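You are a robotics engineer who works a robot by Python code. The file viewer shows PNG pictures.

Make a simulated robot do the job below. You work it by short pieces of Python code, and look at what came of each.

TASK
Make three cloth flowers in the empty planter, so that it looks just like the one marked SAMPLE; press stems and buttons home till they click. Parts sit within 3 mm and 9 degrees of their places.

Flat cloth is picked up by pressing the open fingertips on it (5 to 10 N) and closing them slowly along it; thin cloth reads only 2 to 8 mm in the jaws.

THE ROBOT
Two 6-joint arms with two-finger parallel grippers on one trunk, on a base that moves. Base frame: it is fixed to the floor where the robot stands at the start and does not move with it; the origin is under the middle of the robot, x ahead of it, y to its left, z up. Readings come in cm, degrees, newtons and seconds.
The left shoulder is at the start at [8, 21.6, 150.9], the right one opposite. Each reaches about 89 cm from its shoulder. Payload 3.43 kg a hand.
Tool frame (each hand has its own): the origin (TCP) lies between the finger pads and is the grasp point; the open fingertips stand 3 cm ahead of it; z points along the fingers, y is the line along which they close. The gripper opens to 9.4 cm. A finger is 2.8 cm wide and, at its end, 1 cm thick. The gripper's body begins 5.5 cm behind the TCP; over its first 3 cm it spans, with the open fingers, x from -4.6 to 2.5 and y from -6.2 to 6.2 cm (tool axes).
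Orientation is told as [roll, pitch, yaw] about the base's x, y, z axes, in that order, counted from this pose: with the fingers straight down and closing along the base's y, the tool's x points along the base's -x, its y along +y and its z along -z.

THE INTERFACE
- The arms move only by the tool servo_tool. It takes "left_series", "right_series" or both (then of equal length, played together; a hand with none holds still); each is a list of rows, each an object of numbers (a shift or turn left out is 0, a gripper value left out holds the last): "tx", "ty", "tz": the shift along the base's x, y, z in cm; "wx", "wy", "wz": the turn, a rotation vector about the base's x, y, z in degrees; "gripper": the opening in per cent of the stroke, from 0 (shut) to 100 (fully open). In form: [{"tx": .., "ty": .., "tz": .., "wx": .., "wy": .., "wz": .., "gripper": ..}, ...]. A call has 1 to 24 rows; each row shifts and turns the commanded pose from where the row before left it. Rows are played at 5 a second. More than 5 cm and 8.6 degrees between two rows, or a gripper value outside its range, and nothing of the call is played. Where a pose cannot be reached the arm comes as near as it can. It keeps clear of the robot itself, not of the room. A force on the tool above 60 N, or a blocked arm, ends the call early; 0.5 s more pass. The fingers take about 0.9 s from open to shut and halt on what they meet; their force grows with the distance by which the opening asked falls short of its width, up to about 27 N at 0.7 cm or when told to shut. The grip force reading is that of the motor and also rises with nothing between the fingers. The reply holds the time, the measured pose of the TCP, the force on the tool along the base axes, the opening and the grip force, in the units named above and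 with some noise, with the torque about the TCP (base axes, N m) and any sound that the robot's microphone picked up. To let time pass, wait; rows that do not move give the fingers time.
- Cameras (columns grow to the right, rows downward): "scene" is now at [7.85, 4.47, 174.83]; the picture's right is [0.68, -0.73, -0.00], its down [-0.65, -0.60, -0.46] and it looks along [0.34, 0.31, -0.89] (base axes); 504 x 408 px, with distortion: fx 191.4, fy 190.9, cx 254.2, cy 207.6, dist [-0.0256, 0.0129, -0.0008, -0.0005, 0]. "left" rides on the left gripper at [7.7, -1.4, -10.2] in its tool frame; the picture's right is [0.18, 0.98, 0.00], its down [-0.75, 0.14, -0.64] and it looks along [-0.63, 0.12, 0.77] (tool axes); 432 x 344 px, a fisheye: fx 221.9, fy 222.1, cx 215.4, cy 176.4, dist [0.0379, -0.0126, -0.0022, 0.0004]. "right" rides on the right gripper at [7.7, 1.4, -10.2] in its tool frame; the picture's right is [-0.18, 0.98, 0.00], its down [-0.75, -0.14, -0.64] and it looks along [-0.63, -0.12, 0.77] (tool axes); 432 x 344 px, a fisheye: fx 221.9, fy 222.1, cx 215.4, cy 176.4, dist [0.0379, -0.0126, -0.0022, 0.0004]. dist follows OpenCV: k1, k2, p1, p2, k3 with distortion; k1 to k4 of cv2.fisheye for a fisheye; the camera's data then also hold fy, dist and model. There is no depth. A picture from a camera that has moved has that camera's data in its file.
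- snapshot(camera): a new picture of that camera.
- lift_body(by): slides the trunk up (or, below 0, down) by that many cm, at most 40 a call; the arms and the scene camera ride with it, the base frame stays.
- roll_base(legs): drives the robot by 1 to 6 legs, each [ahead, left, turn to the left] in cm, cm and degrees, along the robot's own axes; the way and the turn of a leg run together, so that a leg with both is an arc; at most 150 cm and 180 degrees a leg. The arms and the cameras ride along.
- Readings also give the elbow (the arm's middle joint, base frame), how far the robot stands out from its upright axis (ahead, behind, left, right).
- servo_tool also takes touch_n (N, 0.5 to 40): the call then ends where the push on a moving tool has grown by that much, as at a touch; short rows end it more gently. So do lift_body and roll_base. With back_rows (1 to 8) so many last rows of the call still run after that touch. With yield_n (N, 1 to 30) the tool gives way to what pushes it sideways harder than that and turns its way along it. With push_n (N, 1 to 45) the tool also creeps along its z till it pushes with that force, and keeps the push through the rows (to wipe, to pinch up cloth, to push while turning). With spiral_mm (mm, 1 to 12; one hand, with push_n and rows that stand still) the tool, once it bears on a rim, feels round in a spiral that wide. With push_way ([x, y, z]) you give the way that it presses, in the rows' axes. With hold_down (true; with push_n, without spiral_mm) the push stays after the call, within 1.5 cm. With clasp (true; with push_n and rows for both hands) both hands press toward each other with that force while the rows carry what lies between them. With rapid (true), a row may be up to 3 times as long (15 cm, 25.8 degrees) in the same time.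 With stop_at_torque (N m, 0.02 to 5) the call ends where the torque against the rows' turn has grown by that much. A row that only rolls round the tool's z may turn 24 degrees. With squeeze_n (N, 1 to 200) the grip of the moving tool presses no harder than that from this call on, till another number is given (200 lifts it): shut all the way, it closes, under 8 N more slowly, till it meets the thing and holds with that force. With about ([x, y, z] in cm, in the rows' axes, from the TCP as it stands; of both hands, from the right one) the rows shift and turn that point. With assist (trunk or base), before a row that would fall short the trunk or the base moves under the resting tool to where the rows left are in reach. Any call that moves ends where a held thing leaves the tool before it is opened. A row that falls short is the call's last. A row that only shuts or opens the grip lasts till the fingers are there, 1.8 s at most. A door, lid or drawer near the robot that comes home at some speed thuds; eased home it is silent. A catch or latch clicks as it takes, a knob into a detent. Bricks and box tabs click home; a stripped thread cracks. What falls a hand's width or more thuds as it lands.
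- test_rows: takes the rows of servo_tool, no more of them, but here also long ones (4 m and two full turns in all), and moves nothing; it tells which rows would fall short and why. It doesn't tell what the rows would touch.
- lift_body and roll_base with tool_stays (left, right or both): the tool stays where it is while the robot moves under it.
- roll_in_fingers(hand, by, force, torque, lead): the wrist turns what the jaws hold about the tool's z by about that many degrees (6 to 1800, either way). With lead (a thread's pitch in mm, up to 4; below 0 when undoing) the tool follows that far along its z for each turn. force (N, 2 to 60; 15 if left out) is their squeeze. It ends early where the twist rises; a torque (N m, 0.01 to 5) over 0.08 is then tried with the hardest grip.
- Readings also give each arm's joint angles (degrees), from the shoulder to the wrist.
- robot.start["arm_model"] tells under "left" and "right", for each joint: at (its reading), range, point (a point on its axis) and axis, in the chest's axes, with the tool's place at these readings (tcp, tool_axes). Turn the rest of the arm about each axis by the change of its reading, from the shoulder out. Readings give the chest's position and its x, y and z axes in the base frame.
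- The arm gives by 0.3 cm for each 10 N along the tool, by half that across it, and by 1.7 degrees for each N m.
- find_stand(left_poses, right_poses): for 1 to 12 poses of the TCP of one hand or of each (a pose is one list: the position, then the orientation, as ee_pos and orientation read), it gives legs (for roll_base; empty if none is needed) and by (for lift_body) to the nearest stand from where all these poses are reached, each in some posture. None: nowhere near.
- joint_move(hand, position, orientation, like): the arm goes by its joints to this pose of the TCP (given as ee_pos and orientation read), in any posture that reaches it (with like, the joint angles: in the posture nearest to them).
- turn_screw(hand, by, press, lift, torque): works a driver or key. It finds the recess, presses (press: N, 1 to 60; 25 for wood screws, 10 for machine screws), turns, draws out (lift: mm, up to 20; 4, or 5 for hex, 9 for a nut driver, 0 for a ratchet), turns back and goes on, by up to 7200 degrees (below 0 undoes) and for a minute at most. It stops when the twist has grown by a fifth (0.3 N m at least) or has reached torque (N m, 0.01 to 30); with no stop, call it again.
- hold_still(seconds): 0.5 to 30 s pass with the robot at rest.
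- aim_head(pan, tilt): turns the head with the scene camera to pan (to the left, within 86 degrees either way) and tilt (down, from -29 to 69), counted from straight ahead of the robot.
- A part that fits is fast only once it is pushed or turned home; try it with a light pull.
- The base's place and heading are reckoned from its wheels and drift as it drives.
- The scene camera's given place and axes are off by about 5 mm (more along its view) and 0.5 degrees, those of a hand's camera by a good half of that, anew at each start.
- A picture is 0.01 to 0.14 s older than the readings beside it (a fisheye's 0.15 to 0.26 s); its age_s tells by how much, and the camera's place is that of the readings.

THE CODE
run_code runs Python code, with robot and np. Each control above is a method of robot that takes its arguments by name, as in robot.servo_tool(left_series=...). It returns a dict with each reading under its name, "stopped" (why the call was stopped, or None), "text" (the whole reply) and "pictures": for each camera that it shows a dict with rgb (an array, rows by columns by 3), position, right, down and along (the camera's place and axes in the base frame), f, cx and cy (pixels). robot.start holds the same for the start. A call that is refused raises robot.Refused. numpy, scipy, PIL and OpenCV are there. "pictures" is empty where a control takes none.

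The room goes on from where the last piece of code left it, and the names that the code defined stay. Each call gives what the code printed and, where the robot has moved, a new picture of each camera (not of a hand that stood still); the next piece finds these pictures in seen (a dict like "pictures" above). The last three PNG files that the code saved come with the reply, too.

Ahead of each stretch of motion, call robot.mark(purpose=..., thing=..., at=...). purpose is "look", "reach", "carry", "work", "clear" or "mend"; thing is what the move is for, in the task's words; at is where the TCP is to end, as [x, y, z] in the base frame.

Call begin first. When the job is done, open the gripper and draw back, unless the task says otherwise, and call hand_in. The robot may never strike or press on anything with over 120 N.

Request:
begin()

```text
The code runs in /workdir/runs/start0.
time_s: 0.0
left_ee_pos: [38.86, 50.37, 105.99]
left_orientation: [0.0, 0.0, 0.0]
left_force: [0.0, -0.5, -0.5]
left_moment: [-0.03, -0.03, -0.01]
left_opening: 9.38
left_grasp_force: 0.0
left_joint angles: [43.0, 13.3, 0.0, 101.7, 0.0, -115.0, -43.0]
left_elbow: [16.79, 29.68, 116.41]
right_ee_pos: [45.96, 2.72, 106.08]
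right_orientation: [0.0, 0.1, 0.0]
right_force: [0.4, -0.4, -0.8]
right_moment: [-0.01, 0.0, -0.01]
right_opening: 9.42
right_grasp_force: 0.0
right_joint angles: [-32.6, 17.5, 0.0, 95.7, 0.0, -113.2, 32.6]
right_elbow: [19.97, -13.95, 117.46]
trunk travel left (down, up): [-84.0, 0.0]
robot x, y, heading: [0.11, -0.17, -0.1]
stands out: [51.3, 33.2, 56.6, 31.2]
chest position: [0.08, 0.04, 150.87]
chest axes: [[1.0, 0.0, -0.0002], [0.0, 1.0, -0.0001], [0.0002, 0.0001, 1.0]]
head pan, tilt: [42.7, 62.4]
at 0 s; pictures: scene, right, left
```

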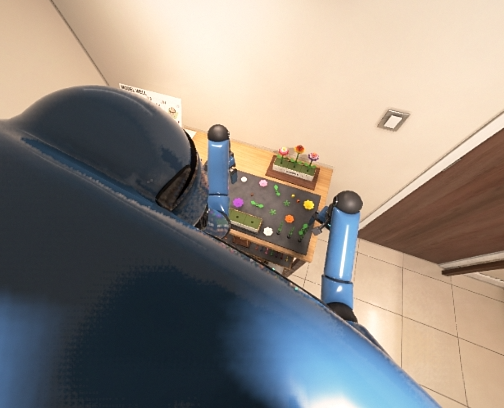

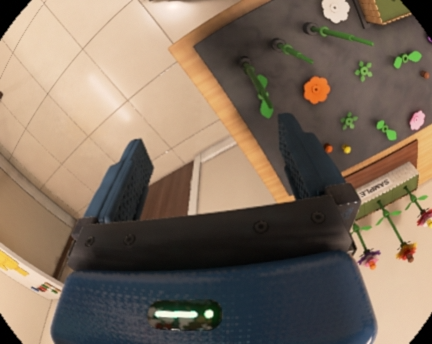

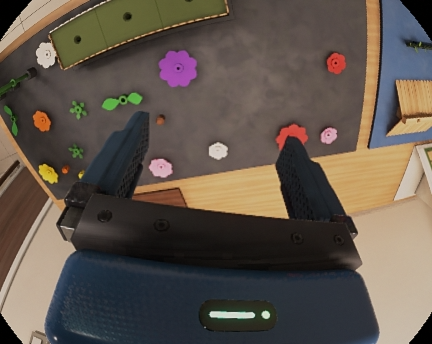

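```python
import cv2, os, json
from PIL import Image
print(os.getcwd())
print(robot.start.keys())
P=robot.start['pictures']
for k,v in P.items():
    print(k,{a:(b if a!='rgb' else b.shape) for a,b in v.items()})
def up(img,name,box=None,s=4):
    if box is not None:
        x0,y0,x1,y1=box; img=img[y0:y1,x0:x1]
    im=cv2.resize(np.ascontiguousarray(img),None,fx=s,fy=s,interpolation=cv2.INTER_CUBIC)
    Image.fromarray(im).save(name)
up(P['scene']['rgb'],'a.png',(200,120,360,280),7)
up(P['left']['rgb'],'b.png',None,3)
up(P['right']['rgb'],'c.png',(216,0,432,290),4)
print(robot.start['arm_model'])
print([m for m in dir(robot) if not m.startswith('_')])
```

```text
/workdir/runs/start0
dict_keys(['stopped', 'text', 'time_s', 'left_ee_pos', 'left_orientation', 'left_force', 'left_moment', 'left_opening', 'left_grasp_force', 'left_joint angles', 'left_elbow', 'right_ee_pos', 'right_orientation', 'right_force', 'right_moment', 'right_opening', 'right_grasp_force', 'right_joint angles', 'right_elbow', 'trunk travel left (down, up)', 'robot x, y, heading', 'stands out', 'chest position', 'chest axes', 'head pan, tilt', 'pictures', 'arm_model'])
scene {'position': array([  7.85,   4.47, 174.83]), 'right': array([ 6.785e-01, -7.346e-01, -1.000e-04]), 'down': array([-0.6508, -0.6011, -0.4638]), 'along': array([ 0.3406,  0.3147, -0.886 ]), 'f': 191.4, 'cx': 254.2, 'cy': 207.6, 'fy': 190.9, 'dist': array([-0.0256,  0.0129, -0.0008, -0.0005,  0.    ]), 'model': 'radial', 'age_s': 0.101, 'rgb': (408, 504, 3)}
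right {'position': array([ 38.29,   4.08, 116.32]), 'right': array([1.844e-01, 9.829e-01, 7.000e-04]), 'down': array([ 0.7538, -0.1419,  0.6416]), 'along': array([ 0.6307, -0.1178, -0.7671]), 'f': 221.9, 'cx': 215.4, 'cy': 176.4, 'fy': 222.1, 'dist': array([ 0.0379, -0.0126, -0.0022,  0.0004]), 'model': 'fisheye', 'age_s': 0.165, 'rgb': (344, 432, 3)}
left {'position': array([ 31.33,  48.92, 116.2 ]), 'right': array([-1.838e-01,  9.830e-01,  5.000e-04]), 'down': array([0.7535, 0.1406, 0.6422]), 'along': array([ 0.6311,  0.1184, -0.7666]), 'f': 221.9, 'cx': 215.4, 'cy': 176.4, 'fy': 222.1, 'dist': array([ 0.0379, -0.0126, -0.0022,  0.0004]), 'model': 'fisheye', 'age_s': 0.219, 'rgb': (344, 432, 3)}
{'left': {'at': [42.95, 13.28, 0.0, 101.75, 0.0, -115.03, -42.96], 'range': [[-107.0, 107.0], [-66.0, 124.0], [0.0, 0.0], [2.0, 147.0], [-164.0, 164.0], [-115.0, 115.0], [-172.0, 172.0]], 'point': [[7.97, 21.54, 10.21], [7.97, 21.55, 0.03], [9.8, 23.25, -10.56], [16.71, 29.68, -34.4], [24.59, 37.02, -33.45], [38.91, 50.35, -24.31], [38.91, 50.35, -31.31]], 'axis': [[-0.0002, -0.0001, 1.0], [0.6814, -0.7319, 0.0001], [0.0, 0.0, 0.0], [0.6814, -0.7319, 0.0001], [-0.6631, -0.6174, -0.4233], [0.6814, -0.7319, 0.0], [-0.0002, -0.0001, 1.0]], 'slides': [False, False, False, False, False, False, False], 'tcp': [38.91, 50.35, -44.81], 'tool_axes': [[-1.0, 0.0, -0.0002], [0.0, 1.0, 0.0001], [0.0002, 0.0001, -1.0]]}, 'right': {'at': [-32.57, 17.51, 0.0, 95.68, 0.0, -113.2, 32.58], 'range': [[-107.0, 107.0], [-66.0, 124.0], [0.0, 0.0], [2.0, 147.0], [-164.0, 164.0], [-115.0, 115.0], [-172.0, 172.0]], 'point': [[7.97, -21.58, 10.21], [7.97, -21.58, 0.02], [10.73, -19.82, -10.35], [20.14, -13.8, -33.43], [29.24, -7.99, -32.82], [45.97, 2.69, -24.31], [45.97, 2.69, -31.31]], 'axis': [[0.0002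, 0.0001, -1.0], [0.5384, -0.8427, 0.0], [0.0, 0.0, 0.0], [0.5384, -0.8427, 0.0], [0.7745, 0.4948, 0.394], [0.5384, -0.8427, 0.0001], [0.0002, 0.0, -1.0]], 'slides': [False, False, False, False, False, False, False], 'tcp': [45.97, 2.7, -44.81], 'tool_axes': [[-1.0, 0.0001, -0.0002], [0.0001, 1.0, 0.0], [0.0002, 0.0, -1.0]]}}
['Refused', 'start']
at 0 s; pictures: a.png, b.png, c.png
```

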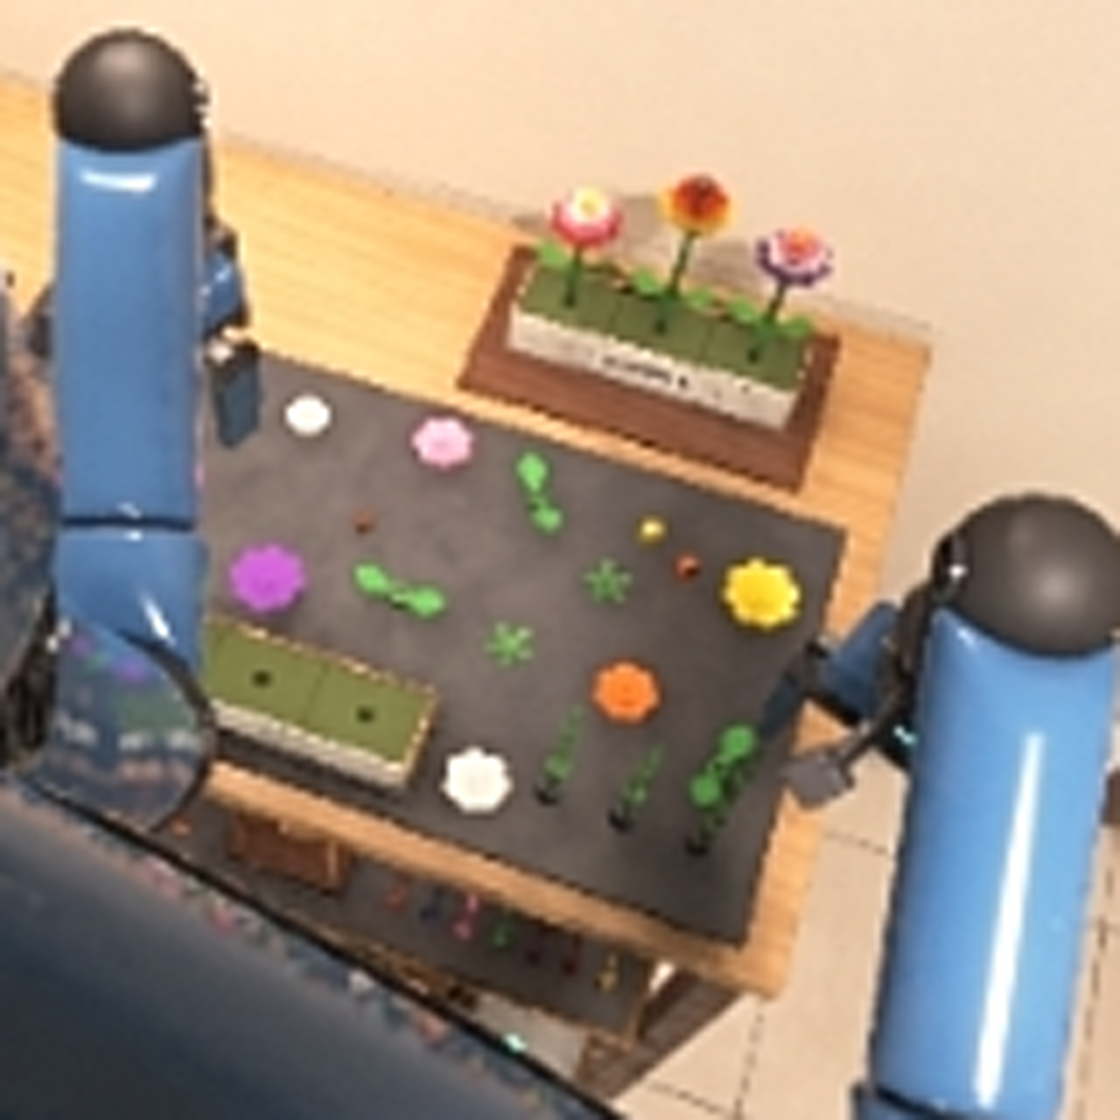

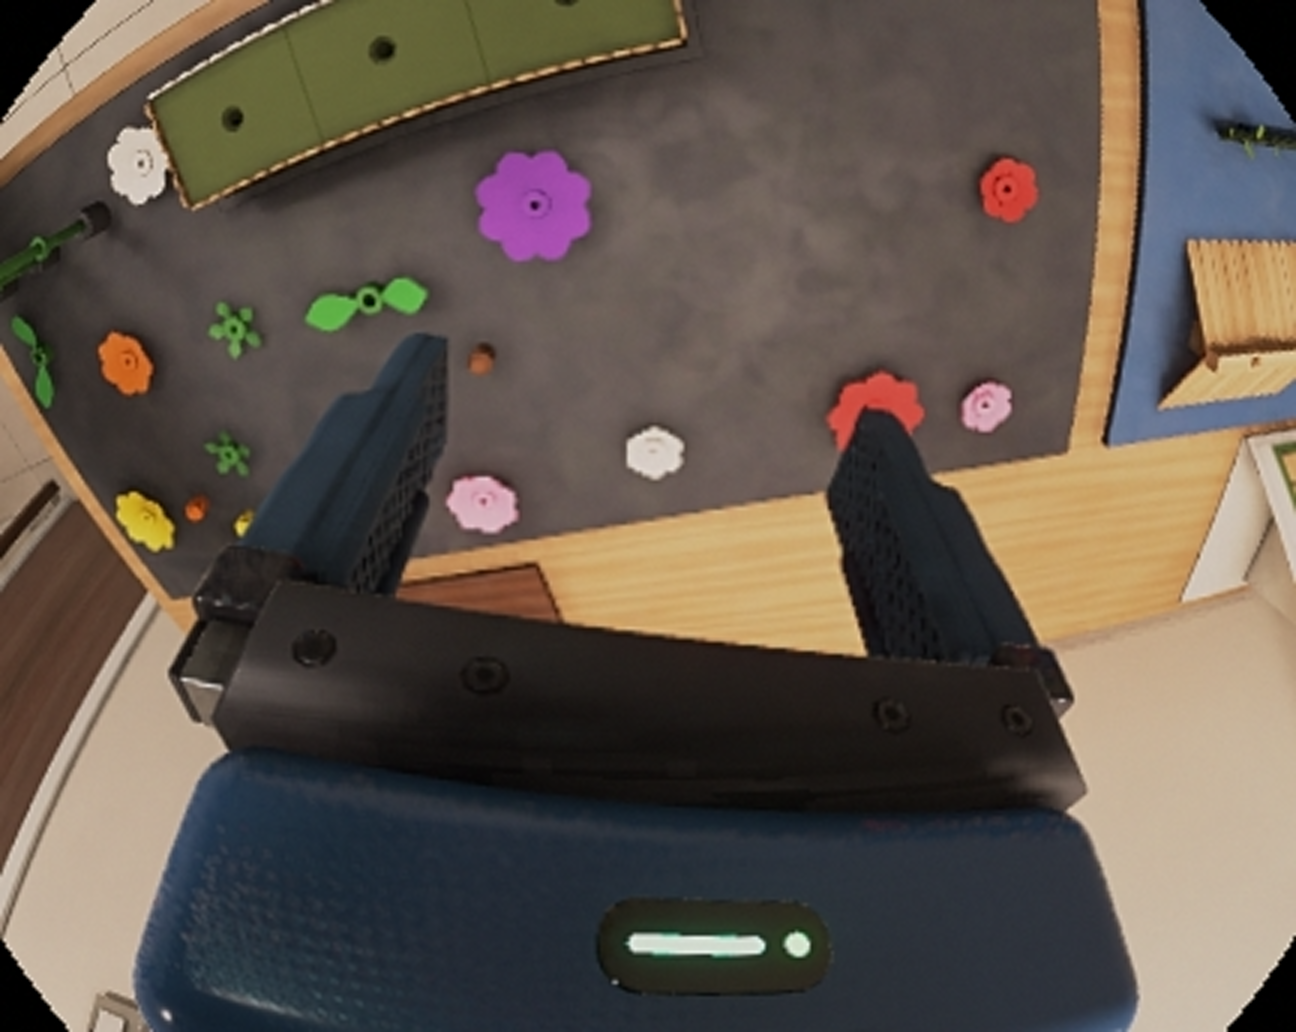

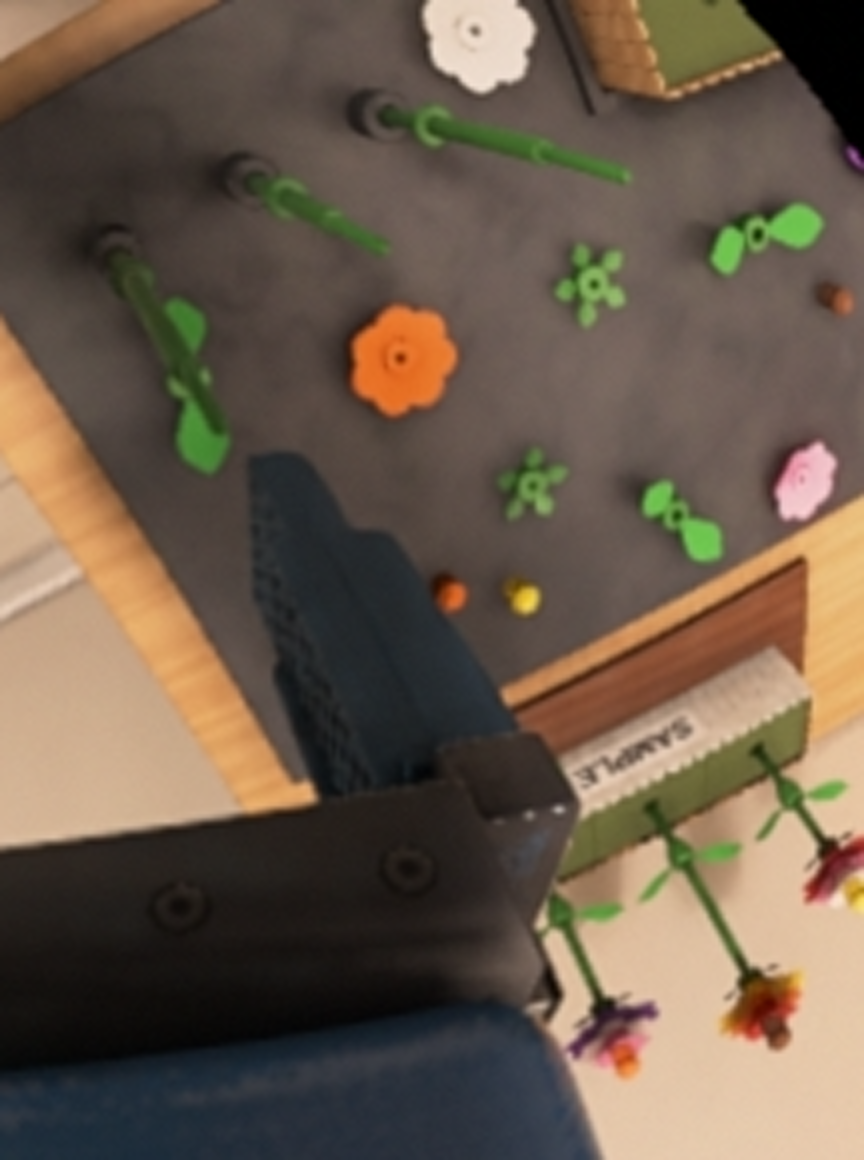

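```python
from scipy.spatial.transform import Rotation as Rot
def K_of(p): return np.array([[p['f'],0,p['cx']],[0,p['fy'],p['cy']],[0,0,1.]])
def R_of(p):
    R=np.stack([p['right'],p['down'],p['along']],1).astype(float)
    u,s,vt=np.linalg.svd(R); return u@vt
def ray(p,uv):
    uv=np.array(uv,float).reshape(-1,1,2)
    if p['model']=='fisheye':
        x=(uv[:,0,0]-p['cx'])/p['f']; y=(uv[:,0,1]-p['cy'])/p['fy']
        td=np.hypot(x,y); th=td.copy(); k=p['dist']
        for _ in range(20):
            th=td/(1+k[0]*th**2+k[1]*th**4+k[2]*th**6+k[3]*th**8)
        s=np.sin(th)/np.maximum(td,1e-9)
        d=np.stack([x*s,y*s,np.cos(th)],1)
    else:
        n=cv2.undistortPoints(uv,K_of(p),np.array(p['dist'],float))[:,0]
        d=np.c_[n,np.ones(len(n))]; d/=np.linalg.norm(d,axis=1)[:,None]
    return (R_of(p)@d.T).T
def proj(p,X):
    X=np.array(X,float).reshape(-1,3)
    c=(X-p['position'])@R_of(p)
    if p['model']=='fisheye':
        r=np.hypot(c[:,0],c[:,1]); th=np.arctan2(r,c[:,2]); k=p['dist']
        td=th*(1+k[0]*th**2+k[1]*th**4+k[2]*th**6+k[3]*th**8)
        s=td/np.maximum(r,1e-9)
        return np.stack([p['cx']+p['f']*c[:,0]*s,p['cy']+p['fy']*c[:,1]*s],1)
    else:
        x=c[:,0]/c[:,2]; y=c[:,1]/c[:,2]; k1,k2,p1,p2,k3=p['dist']; r2=x*x+y*y
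        g=1+k1*r2+k2*r2**2+k3*r2**3
        xd=x*g+2*p1*x*y+p2*(r2+2*x*x); yd=y*g+p1*(r2+2*y*y)+2*p2*x*y
        return np.stack([p['cx']+p['f']*xd,p['cy']+p['fy']*yd],1)
def onz(p,uv,z):
    d=ray(p,uv); t=(z-p['position'][2])/d[:,2]
    r=p['position']+d*t[:,None]
    return r[0] if len(r)==1 else r
def tri(obs):
    A=np.zeros((3,3)); b=np.zeros(3); L=[]
    for p,uv in obs:
        d=ray(p,uv)[0]; M=np.eye(3)-np.outer(d,d); A+=M; b+=M@p['position']; L.append((M,p['position']))
    X=np.linalg.solve(A,b)
    return X,[round(float(np.linalg.norm(M@(X-o))),2) for M,o in L]
np.set_printoptions(precision=2,suppress=True,linewidth=160)
S=lambda x,y:(200+(x+.5)/7-.5,120+(y+.5)/7-.5)
Lf=lambda x,y:((x+.5)/3-.5,(y+.5)/3-.5)
Rg=lambda x,y:(216+(x+.5)/4-.5,(y+.5)/4-.5)
pts={'orange':[S(626,692),Lf(127,362),Rg(401,358)],
'white':[S(477,780),Lf(141,162),Rg(475,31)],
'calyx1':[S(509,644),Lf(233,329),Rg(593,285)],
'calyx2':[S(607,581),Lf(228,453),Rg(532,486)],
'leaf1':[S(400,592),Lf(369,299),Rg(757,234)],
'brown':[S(363,521),Lf(482,359),Rg(836,299)],
'pink':[S(443,441),Lf(483,501),Rg(803,479)],
'obtn':[S(686,567),Lf(196,508),Rg(450,595)],
}
for k,v in pts.items():
    print(k,tri([(P['scene'],v[0]),(P['left'],v[1]),(P['right'],v[2])]),tri([(P['left'],v[1]),(P['right'],v[2])]))
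print('hole3',tri([(P['scene'],S(366,714)),(P['left'],Lf(232,118))]))
print('hole2',tri([(P['scene'],S(262,678)),(P['left'],Lf(382,49))]))
for n,a,b in [('sh1',S(570,300),Rg(757,748)),('sh2',S(661,328),Rg(652,806)),('b2',S(703,183),Rg(778,1035)),('b3',S(800,240),Rg(627,1064))]:
    print(n,tri([(P['scene'],a),(P['right'],b)]))
```

```text
orange (array([50.66, 18.61, 83.28]), [0.58, 0.15, 0.5]) (array([50.77, 18.2 , 83.03]), [0.06, 0.06])
white (array([37.72, 22.17, 83.25]), [0.66, 0.18, 0.56]) (array([37.72, 21.7 , 82.96]), [0.05, 0.05])
calyx1 (array([47.85, 27.66, 83.21]), [0.6, 0.23, 0.46]) (array([47.94, 27.26, 83.  ]), [0.03, 0.03])
calyx2 (array([57.2 , 25.57, 83.17]), [0.63, 0.26, 0.46]) (array([57.3 , 25.17, 82.94]), [0.04, 0.04])
leaf1 (array([45.22, 36.71, 83.55]), [0.6, 0.26, 0.42]) (array([45.22, 36.36, 83.32]), [0.04, 0.04])
brown (array([48.05, 43.21, 83.43]), [0.66, 0.33, 0.41]) (array([48.05, 42.85, 83.22]), [0.05, 0.05])
pink (array([58.14, 43.69, 83.31]), [0.71, 0.39, 0.38]) (array([58.07, 43.31, 83.14]), [0.01, 0.01])
obtn (array([62.32, 21.71, 83.51]), [0.63, 0.23, 0.5]) (array([62.51, 21.29, 83.26]), [0.08, 0.08])
hole3 (array([34.93, 31.01, 87.53]), [0.07, 0.07])
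hole2 (array([31.89, 38.3 , 87.78]), [0.11, 0.11])
sh1 (array([75.98, 45.37, 85.19]), [0.02, 0.02])
sh2 (array([78.88, 37.6 , 85.37]), [0.14, 0.14])
b2 (array([ 78.55,  37.29, 102.34]), [0.17, 0.17])
b3 (array([ 81.03,  29.43, 100.14]), [0.34, 0.34])
at 0 s; pictures: none, as the robot has not moved
```

```python
def snap(cam,n=1):
    ims=[];
    for i in range(n):
        r=robot.snapshot(camera=cam); p=r['pictures'][cam]; ims.append(p['rgb'].astype(np.float32))
    p=dict(p); p['rgb']=np.clip(np.mean(ims,0)+.5,0,255).astype(np.uint8); p['all']=ims
    return p
def ortho(p,z,x0,x1,y0,y1,s=15,grid=5,rot=0,c=(0,0)):
    # image up = +x, left = +y
    H=int((x1-x0)*s); W=int((y1-y0)*s)
    xs=x1-(np.arange(H)+.5)/s; ys=y1-(np.arange(W)+.5)/s
    X,Y=np.meshgrid(xs,ys,indexing='ij')
    a=np.radians(rot)
    Xw=c[0]+X*np.cos(a)-Y*np.sin(a); Yw=c[1]+X*np.sin(a)+Y*np.cos(a)
    uv=proj(p,np.stack([Xw.ravel(),Yw.ravel(),np.full(X.size,z)],1)).astype(np.float32)
    im=cv2.remap(p['rgb'],uv[:,0].reshape(H,W),uv[:,1].reshape(H,W),cv2.INTER_CUBIC)
    if grid:
        for x in np.arange(np.ceil(x0/grid)*grid,x1,grid):
            r=int((x1-x)*s); cv2.line(im,(0,r),(12,r),(255,255,0),1); cv2.putText(im,'%g'%x,(14,r+4),0,.4,(0,255,255),1)
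        for y in np.arange(np.ceil(y0/grid)*grid,y1,grid):
            q=int((y1-y)*s); cv2.line(im,(q,0),(q,12),(255,255,0),1); cv2.putText(im,'%g'%y,(q-8,24),0,.4,(0,255,255),1)
        for x in np.arange(np.ceil(x0/grid)*grid,x1,grid):
            for y in np.arange(np.ceil(y0/grid)*grid,y1,grid):
                cv2.circle(im,(int((y1-y)*s),int((x1-x)*s)),1,(0,255,255),-1)
    return im
def save(im,name): Image.fromarray(np.ascontiguousarray(im)).save(name)
P0={c:snap(c,6) for c in ['scene','left','right']}
for c in P0: print(c,np.std(np.array(P0[c]['all']),0).mean(),P0[c]['position'])
save(ortho(P0['left'],83,15,80,0,85,14),'a.png')
save(ortho(P0['right'],83,15,90,0,60,14),'b.png')
up(P0['scene']['rgb'],'c.png',(262,135,332,195),16)
```

```text
scene 0.7108423 [  7.85   4.47 174.83]
left 1.8449427 [ 31.33  48.92 116.2 ]
right 4.6879163 [ 38.29   4.08 116.32]
at 0 s; pictures: a.png, b.png, c.png
```

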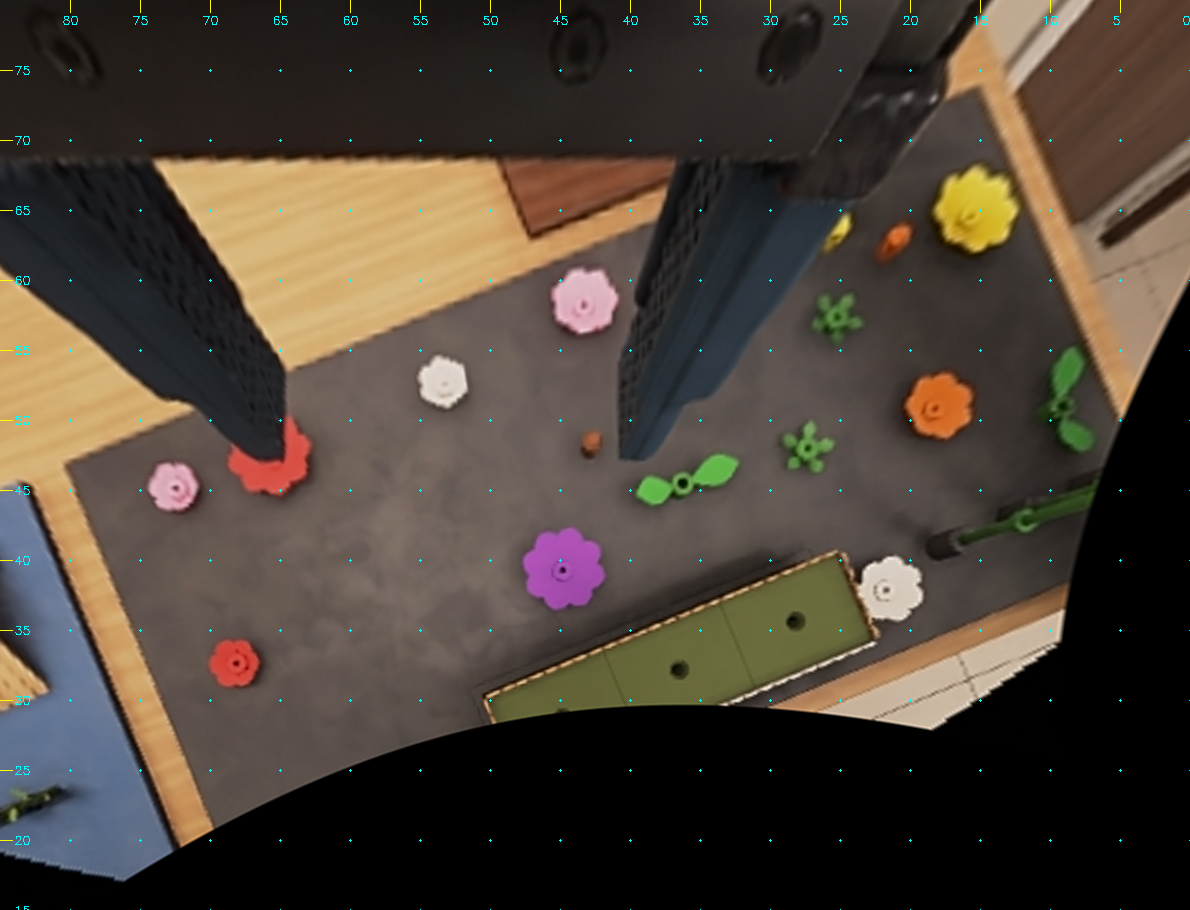

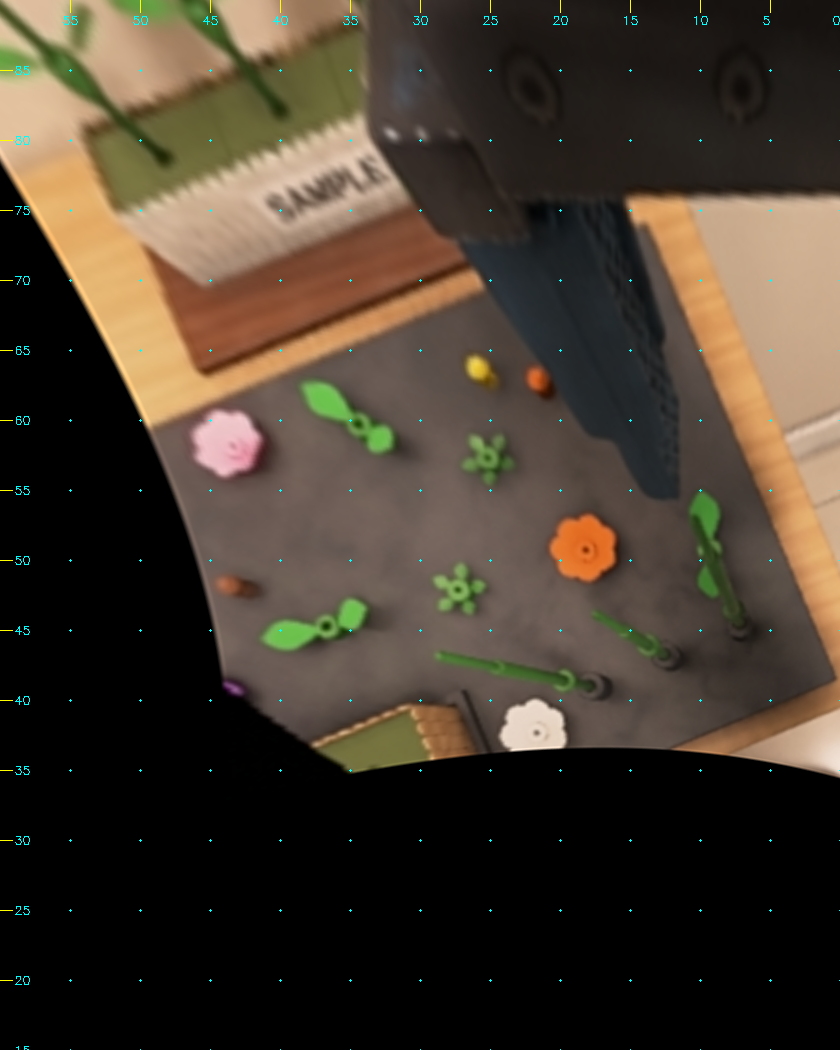

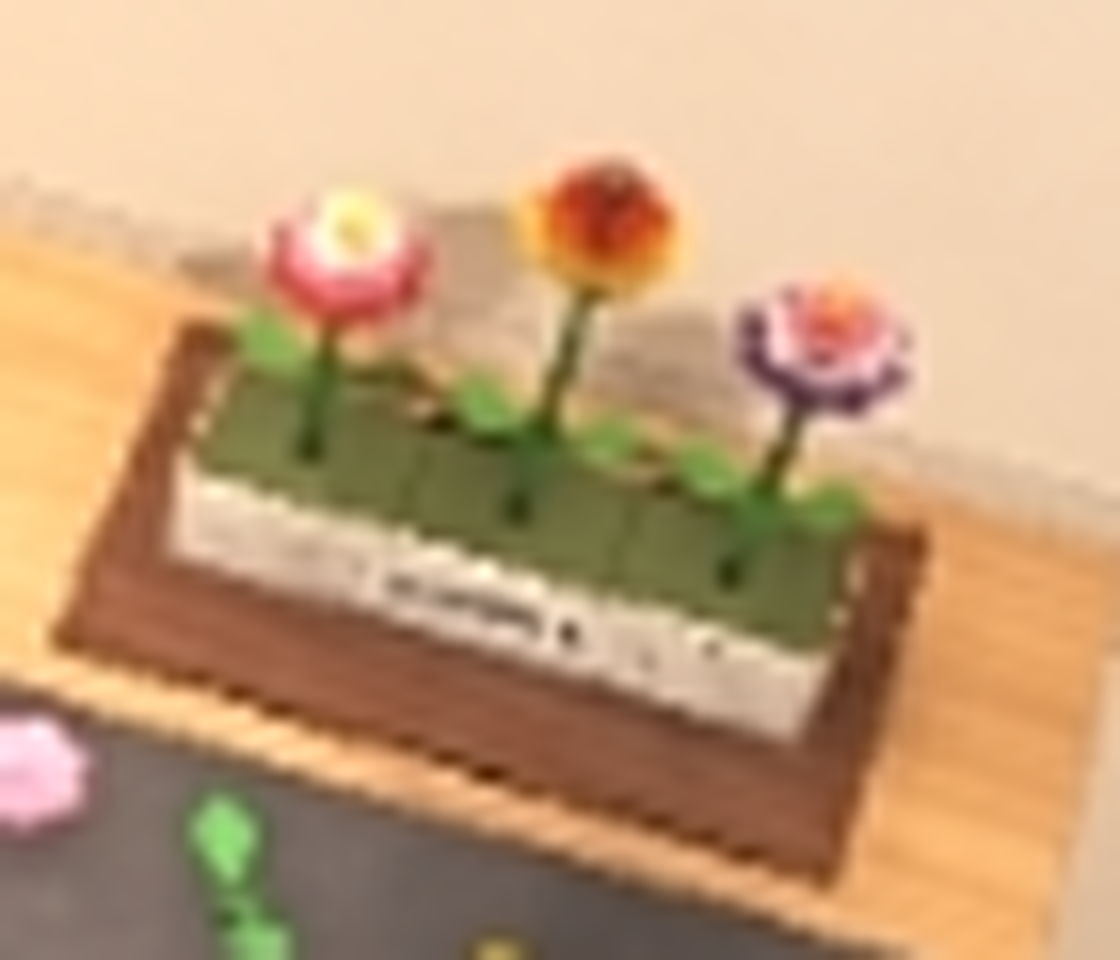

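```python
R0=np.diag([-1.,1,-1])
def Rof(o): return Rot.from_euler('xyz',o,degrees=True).as_matrix()@R0
def oof(R): return Rot.from_matrix(R@R0.T).as_euler('xyz',degrees=True)
r=robot.snapshot(camera='left'); print(r.keys()); print(r['text'])
ST={h:dict(p=np.array(robot.start[h+'_ee_pos'],float),o=np.array(robot.start[h+'_orientation'],float)) for h in ['left','right']}
def mkrows(p0,R_0,wps,vmax=3.5,wmax=6.5,n=None,g0=None,g1=None,gspan=(0,1),nmin=2):
    """smooth path through waypoints [(p,o),...]"""
    Ps=[np.array(p0,float)]+[np.array(w[0],float) for w in wps]
    Rs=[R_0]+[Rof(w[1]) for w in wps]
    rv=[Rot.from_matrix(R@R_0.T).as_rotvec(degrees=True) for R in Rs]
    Q=np.array([np.r_[p,v] for p,v in zip(Ps,rv)])
    # round the corners
    pts=[Q[0]]
    for i in range(1,len(Q)-1):
        a,b,c=Q[i-1],Q[i],Q[i+1]
        la=np.linalg.norm((b-a)[:3])+1e-6; lc=np.linalg.norm((c-b)[:3])+1e-6
        rad=wps[i-1][2] if len(wps[i-1])>2 else 2.0
        A=b+(a-b)*min(.5,rad/la); C=b+(c-b)*min(.5,rad/lc)
        for t in np.linspace(0,1,9): pts.append((1-t)**2*A+2*t*(1-t)*b+t*t*C)
    pts.append(Q[-1]); pts=np.array(pts)
    d=np.diff(pts,axis=0); cost=np.maximum(np.linalg.norm(d[:,:3],axis=1)/vmax,np.linalg.norm(d[:,3:],axis=1)/wmax)+1e-9
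    s=np.r_[0,np.cumsum(cost)]
    if n is None: n=int(max(nmin,np.ceil(s[-1])+2))
    w=np.ones(n)
    if n>=5: w[0]=w[-1]=.35; w[1]=w[-2]=.75
    elif n>=3: w[0]=w[-1]=.6
    t=np.r_[0,np.cumsum(w)]/w.sum()*s[-1]
    q=np.stack([np.interp(t,s,pts[:,k]) for k in range(6)],1)
    rows=[]
    for i in range(n):
        dp=q[i+1,:3]-q[i,:3]
        dw=(Rot.from_rotvec(q[i+1,3:],degrees=True)*Rot.from_rotvec(q[i,3:],degrees=True).inv()).as_rotvec(degrees=True)
        row=dict(tx=dp[0],ty=dp[1],tz=dp[2],wx=dw[0],wy=dw[1],wz=dw[2])
        if g1 is not None:
            f=np.clip(((i+1)/n-gspan[0])/(gspan[1]-gspan[0]),0,1)
            row['gripper']=g1 if g0 is None else g0+(g1-g0)*f
        rows.append({k:float(v) for k,v in row.items()})
    return rows
rows=mkrows(ST['left']['p'],Rof(ST['left']['o']),[((55,42,109),(0,-12,10))])
rows2=mkrows((55,42,109),Rof((0,-12,10)),[((72,33.5,112),(0,-30,22))])
print(len(rows),len(rows2))
t=robot.test_rows(left_series=rows+rows2); print(t['text'])
```

```text
dict_keys(['stopped', 'text', 'taken', 'pictures'])
taken
8 8
every row is in reach
at 0 s; pictures: scene
```

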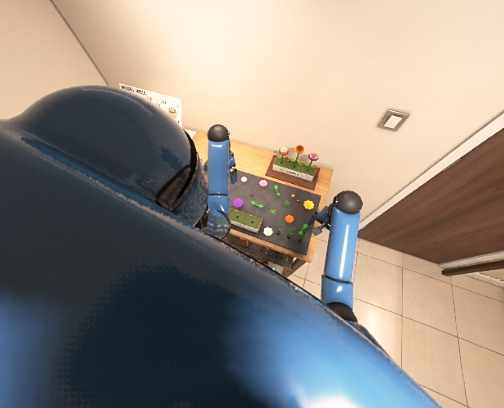

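```python
VIEWS=[]; LOG=[]; LAST={}
def upd(r):
    LAST.update(r)
    for h in ['left','right']:
        if h+'_ee_pos' in r:
            ST[h]['p']=np.array(r[h+'_ee_pos'],float); ST[h]['o']=np.array(r[h+'_orientation'],float)
    LOG.append({k:v for k,v in r.items() if k!='pictures'})
    return r
def brief(r,h='left'):
    extra=[l for l in r['text'].split('\n') if not l.startswith(('left_','right_','chest','stands','robot x','head pan','time_s','trunk travel'))]
    print('t',r.get('time_s'),'p',r[h+'_ee_pos'],'o',r[h+'_orientation'],'F',r[h+'_force'],'M',r[h+'_moment'],'open',r[h+'_opening'],'gf',r[h+'_grasp_force'],'chest z',r['chest position'][2],'stop',r['stopped'],extra)
def view(n=4,cam='left',tag=''):
    p=snap(cam,n); p.pop('all'); p['tag']=tag; p['cam']=cam
    if cam in ST: p['tcp']=ST[cam]['p'].copy(); p['ori']=ST[cam]['o'].copy(); p['open']=LAST.get(cam+'_opening')
    VIEWS.append(p); return p
for c in ['left','right']:
    P0[c].pop('all',None); P0[c].update(tag='start',cam=c,tcp=ST[c]['p'].copy(),ori=ST[c]['o'].copy()); VIEWS.append(P0[c])
robot.mark(purpose='look',thing='sample planter',at=[72,33.5,112])
rows=mkrows(ST['left']['p'],Rof(ST['left']['o']),[((72,33.5,112),(0,-30,22))])
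r=upd(robot.servo_tool(left_series=rows)); print(r['text']); print(r['pictures'].keys())
v1=view(6,tag='sample')
up(v1['rgb'],'a.png',None,3)
```

```text
time_s: 3.1
left_ee_pos: [72.17, 33.41, 112.04]
left_orientation: [0.2, -30.0, 21.8]
left_force: [0.6, 1.2, 0.0]
left_moment: [0.03, 0.0, 0.01]
left_opening: 9.38
left_grasp_force: 0.1
left_joint angles: [8.4, 35.2, 0.0, 73.2, -6.9, -79.1, 13.0]
left_elbow: [31.43, 24.67, 123.48]
right_ee_pos: [45.99, 2.72, 106.04]
right_orientation: [0.0, 0.1, 0.0]
right_force: [0.2, -0.2, 0.1]
right_moment: [-0.05, -0.04, 0.03]
right_opening: 9.42
right_grasp_force: 0.1
right_joint angles: [-32.6, 17.5, 0.0, 95.6, 0.0, -113.1, 32.6]
right_elbow: [19.97, -13.95, 117.46]
left joints allow a turn about the tool's z of: [180.0, -160.0]
trunk travel left (down, up): [-84.0, 0.0]
robot x, y, heading: [0.11, -0.17, -0.1]
stands out: [76.7, 33.2, 39.8, 31.2]
chest position: [0.08, 0.02, 150.87]
chest axes: [[1.0, 0.0, -0.0002], [0.0, 1.0, 0.0], [0.0002, 0.0, 1.0]]
head pan, tilt: [42.7, 62.4]
dict_keys([])
at 3 s; pictures: scene, left, a.png
```

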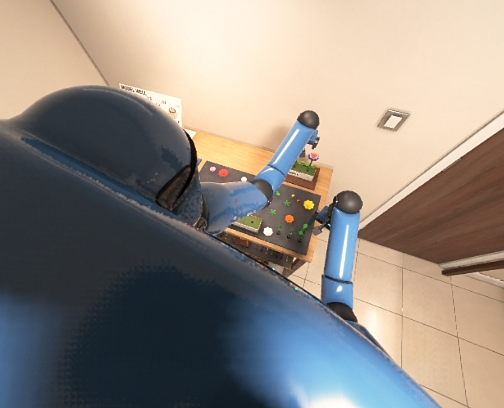

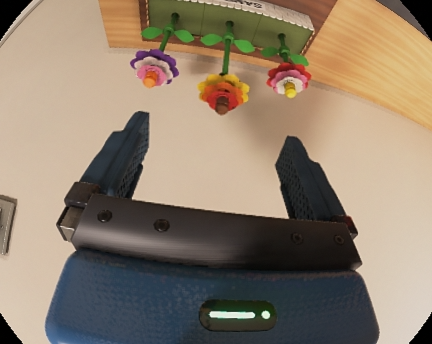

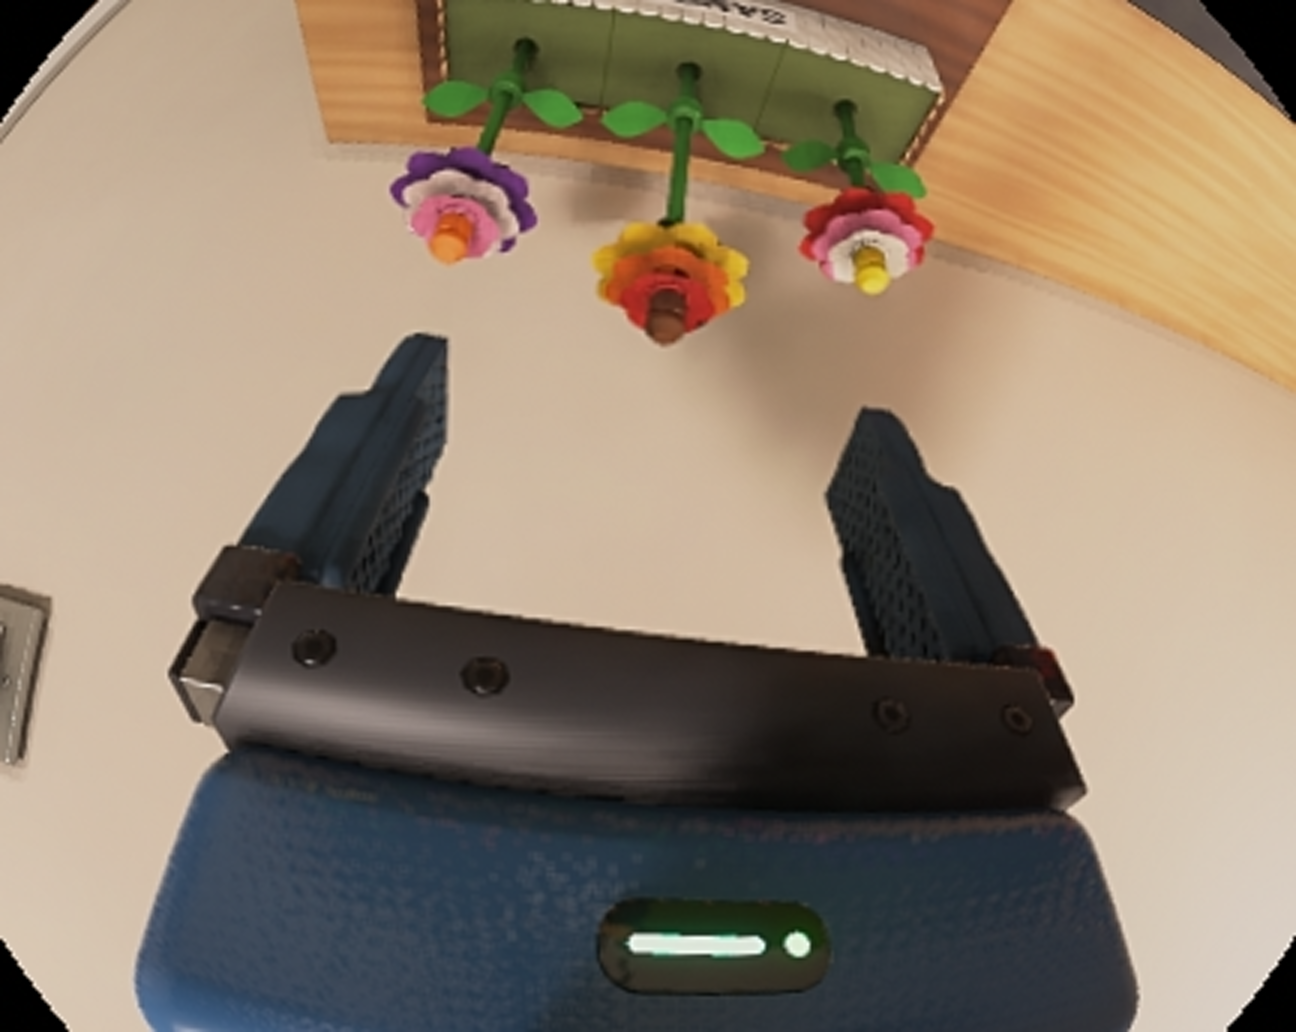

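```python
def crop(p,box,s,name=None,ticks=10,marks=None):
    x0,y0,x1,y1=[int(v) for v in box]
    img=p['rgb'] if isinstance(p,dict) else p
    pad=cv2.copyMakeBorder(img,200,200,200,200,cv2.BORDER_CONSTANT)
    im=cv2.resize(np.ascontiguousarray(pad[y0+200:y1+200,x0+200:x1+200]),None,fx=s,fy=s,interpolation=cv2.INTER_CUBIC)
    if ticks:
        for x in range((x0//ticks+1)*ticks,x1,ticks):
            q=int((x-x0+.5)*s); cv2.line(im,(q,0),(q,8),(0,255,255),1); cv2.putText(im,str(x),(q-12,20),0,.4,(0,255,255),1)
        for y in range((y0//ticks+1)*ticks,y1,ticks):
            q=int((y-y0+.5)*s); cv2.line(im,(0,q),(8,q),(0,255,255),1); cv2.putText(im,str(y),(10,q+4),0,.4,(0,255,255),1)
    if marks is not None:
        for m in marks:
            cv2.circle(im,(int(round((m[0]-x0+.5)*s-.5)),int(round((m[1]-y0+.5)*s-.5))),1 if len(marks)>12 else 2,(0,255,255),-1)
    if name: save(im,name)
    return im
crop(v1,(120,0,320,125),7,'a.png')
crop(P0['right'],(340,170,432,280),10,'b.png')
crop(seen['scene'],(200,160,300,240),10,'c.png')
```

```text
at 3 s; pictures: a.png, b.png, c.png
```

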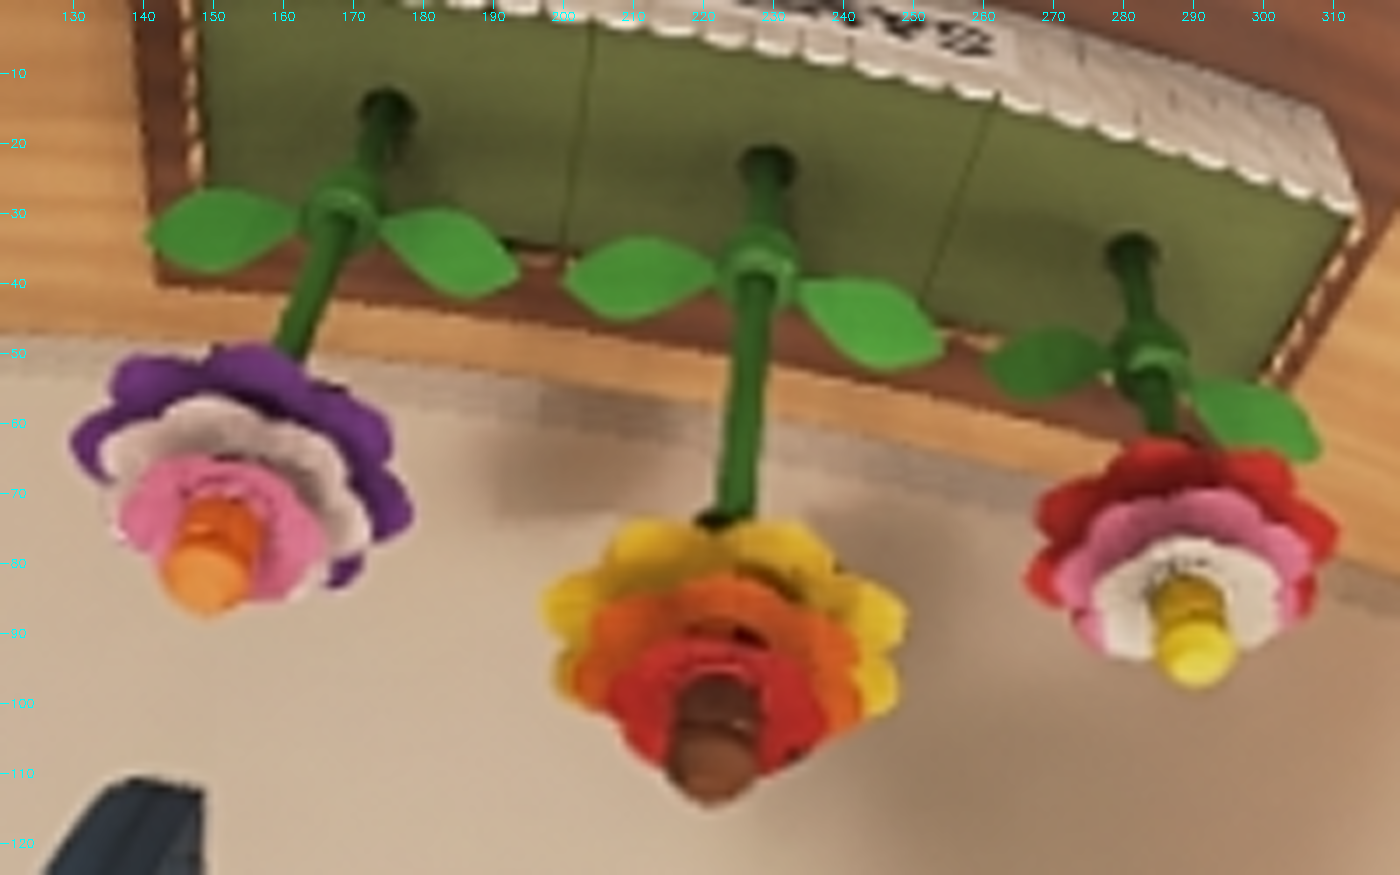

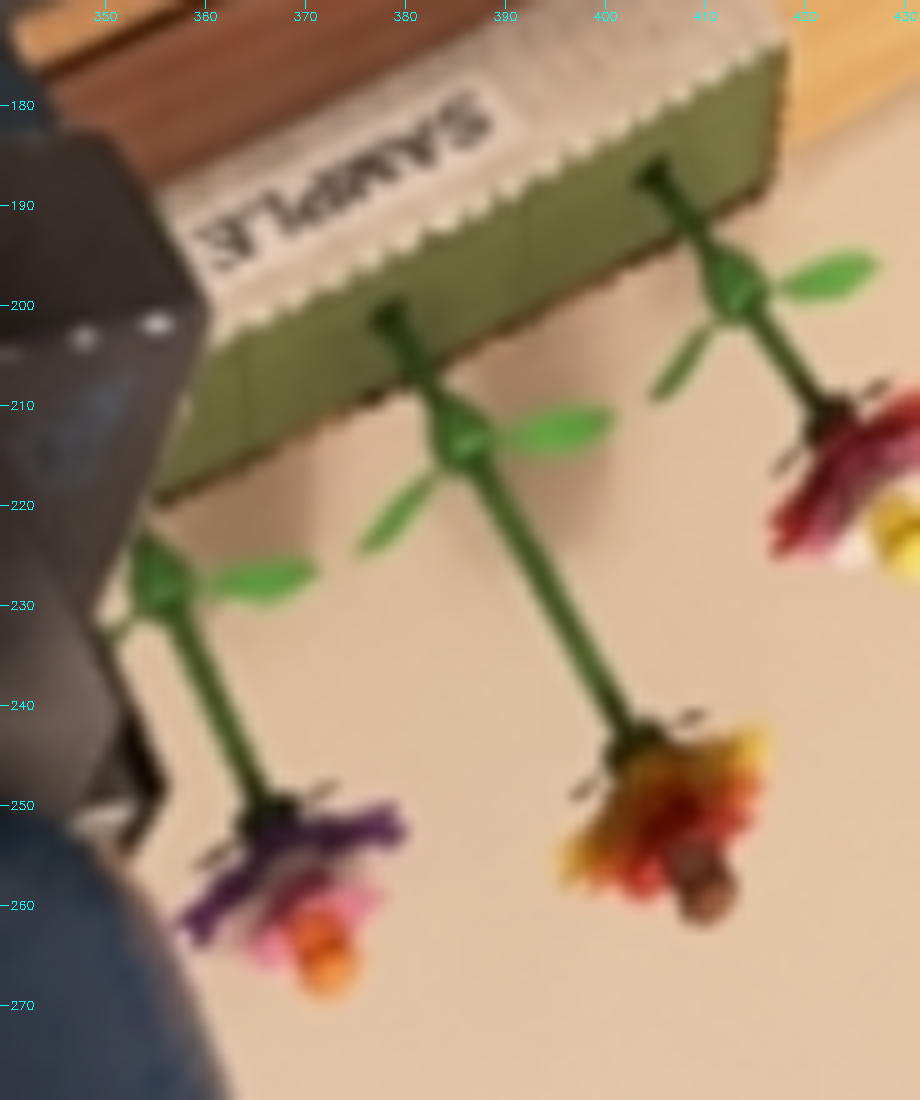

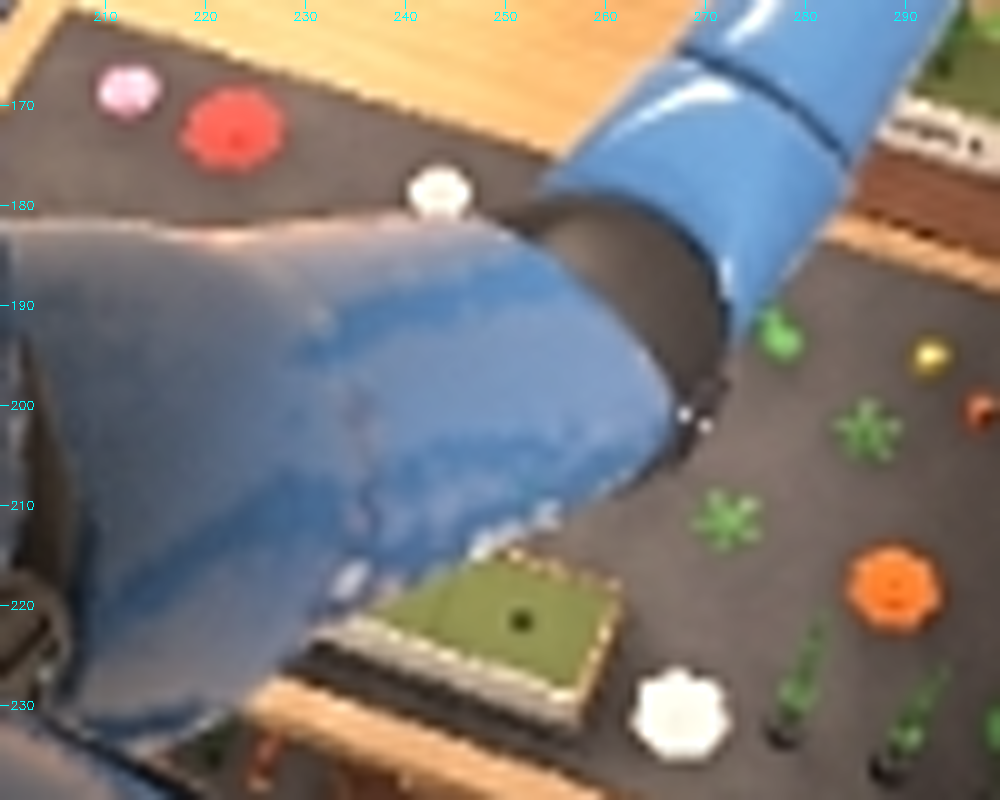

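```python
A=lambda x,y:(120+(x+.5)/7-.5,(y+.5)/7-.5)
B=lambda x,y:(340+(x+.5)/10-.5,170+(y+.5)/10-.5)
pr=P0['right']
SP={}
for n,a,b in [('holeL',A(1131,253),B(653,174)),('holeM',A(767,166),B(389,317)),
 ('btnM',A(713,757),B(704,895)),('btnR',A(205,575),B(325,965)),('btnL',A(1196,650),B(925,545)),
 ('ringM',A(757,276),B(467,443)),('ringL',A(1153,368),B(741,302)),('ringR',A(337,217),B(162,593)),
 ('tipM_l',A(945,347),B(612,416)),('tipM_r',A(563,277),B(360,552)),('tipL_l',A(1321,457),B(878,264)),('tipL_r',A(984,368),B(654,401)),('tipR_l',A(520,272),B(318,573))]:
    SP[n],e=tri([(v1,a),(pr,b)]); print(n,SP[n],e)
ang=lambda d:np.degrees(np.arctan2(d[1],d[0]))
print('row',ang(SP['holeL']-SP['holeM']),ang(onz(v1,A(1131,253),SP['holeM'][2])-onz(v1,A(387,111),SP['holeM'][2])))
z=SP['tipM_l'][2]
for a,b in [(A(1321,457),A(984,368)),(A(945,347),A(563,277)),(A(520,272),A(146,236))]:
    d=onz(v1,a,z)-onz(v1,b,z); print(ang(d),np.linalg.norm(d))
# stems in holders (right cam, start)
crop(P0['right'],(230,10,380,125),9,'a.png')
crop(P0['left'],(0,30,110,150),9,'b.png')
```

```text
holeL [74.46 43.61 86.54] [0.03, 0.03]
holeM [77.51 36.19 86.59] [0.04, 0.04]
btnM [ 77.69  36.3  102.84] [0.05, 0.05]
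btnR [ 80.98  28.9  100.41] [0.01, 0.01]
btnL [74.42 43.84 98.5 ] [0.17, 0.17]
ringM [77.68 36.34 90.54] [0.06, 0.06]
ringL [74.46 43.54 90.85] [0.03, 0.03]
ringR [80.81 28.77 90.57] [0.04, 0.04]
tipM_l [76.32 39.66 91.67] [0.07, 0.07]
tipM_r [78.9  32.95 91.92] [0.06, 0.06]
tipL_l [73.29 47.16 91.71] [0.02, 0.02]
tipL_r [76.02 40.57 91.86] [0.09, 0.09]
tipR_l [79.47 32.16 91.75] [0.08, 0.08]
row 112.37046605777854 112.55195156581372
113.75067781006993 7.208928270587968
112.94723808126967 7.31870588627765
112.29885405136429 7.256744760092949
at 3 s; pictures: a.png, b.png
```

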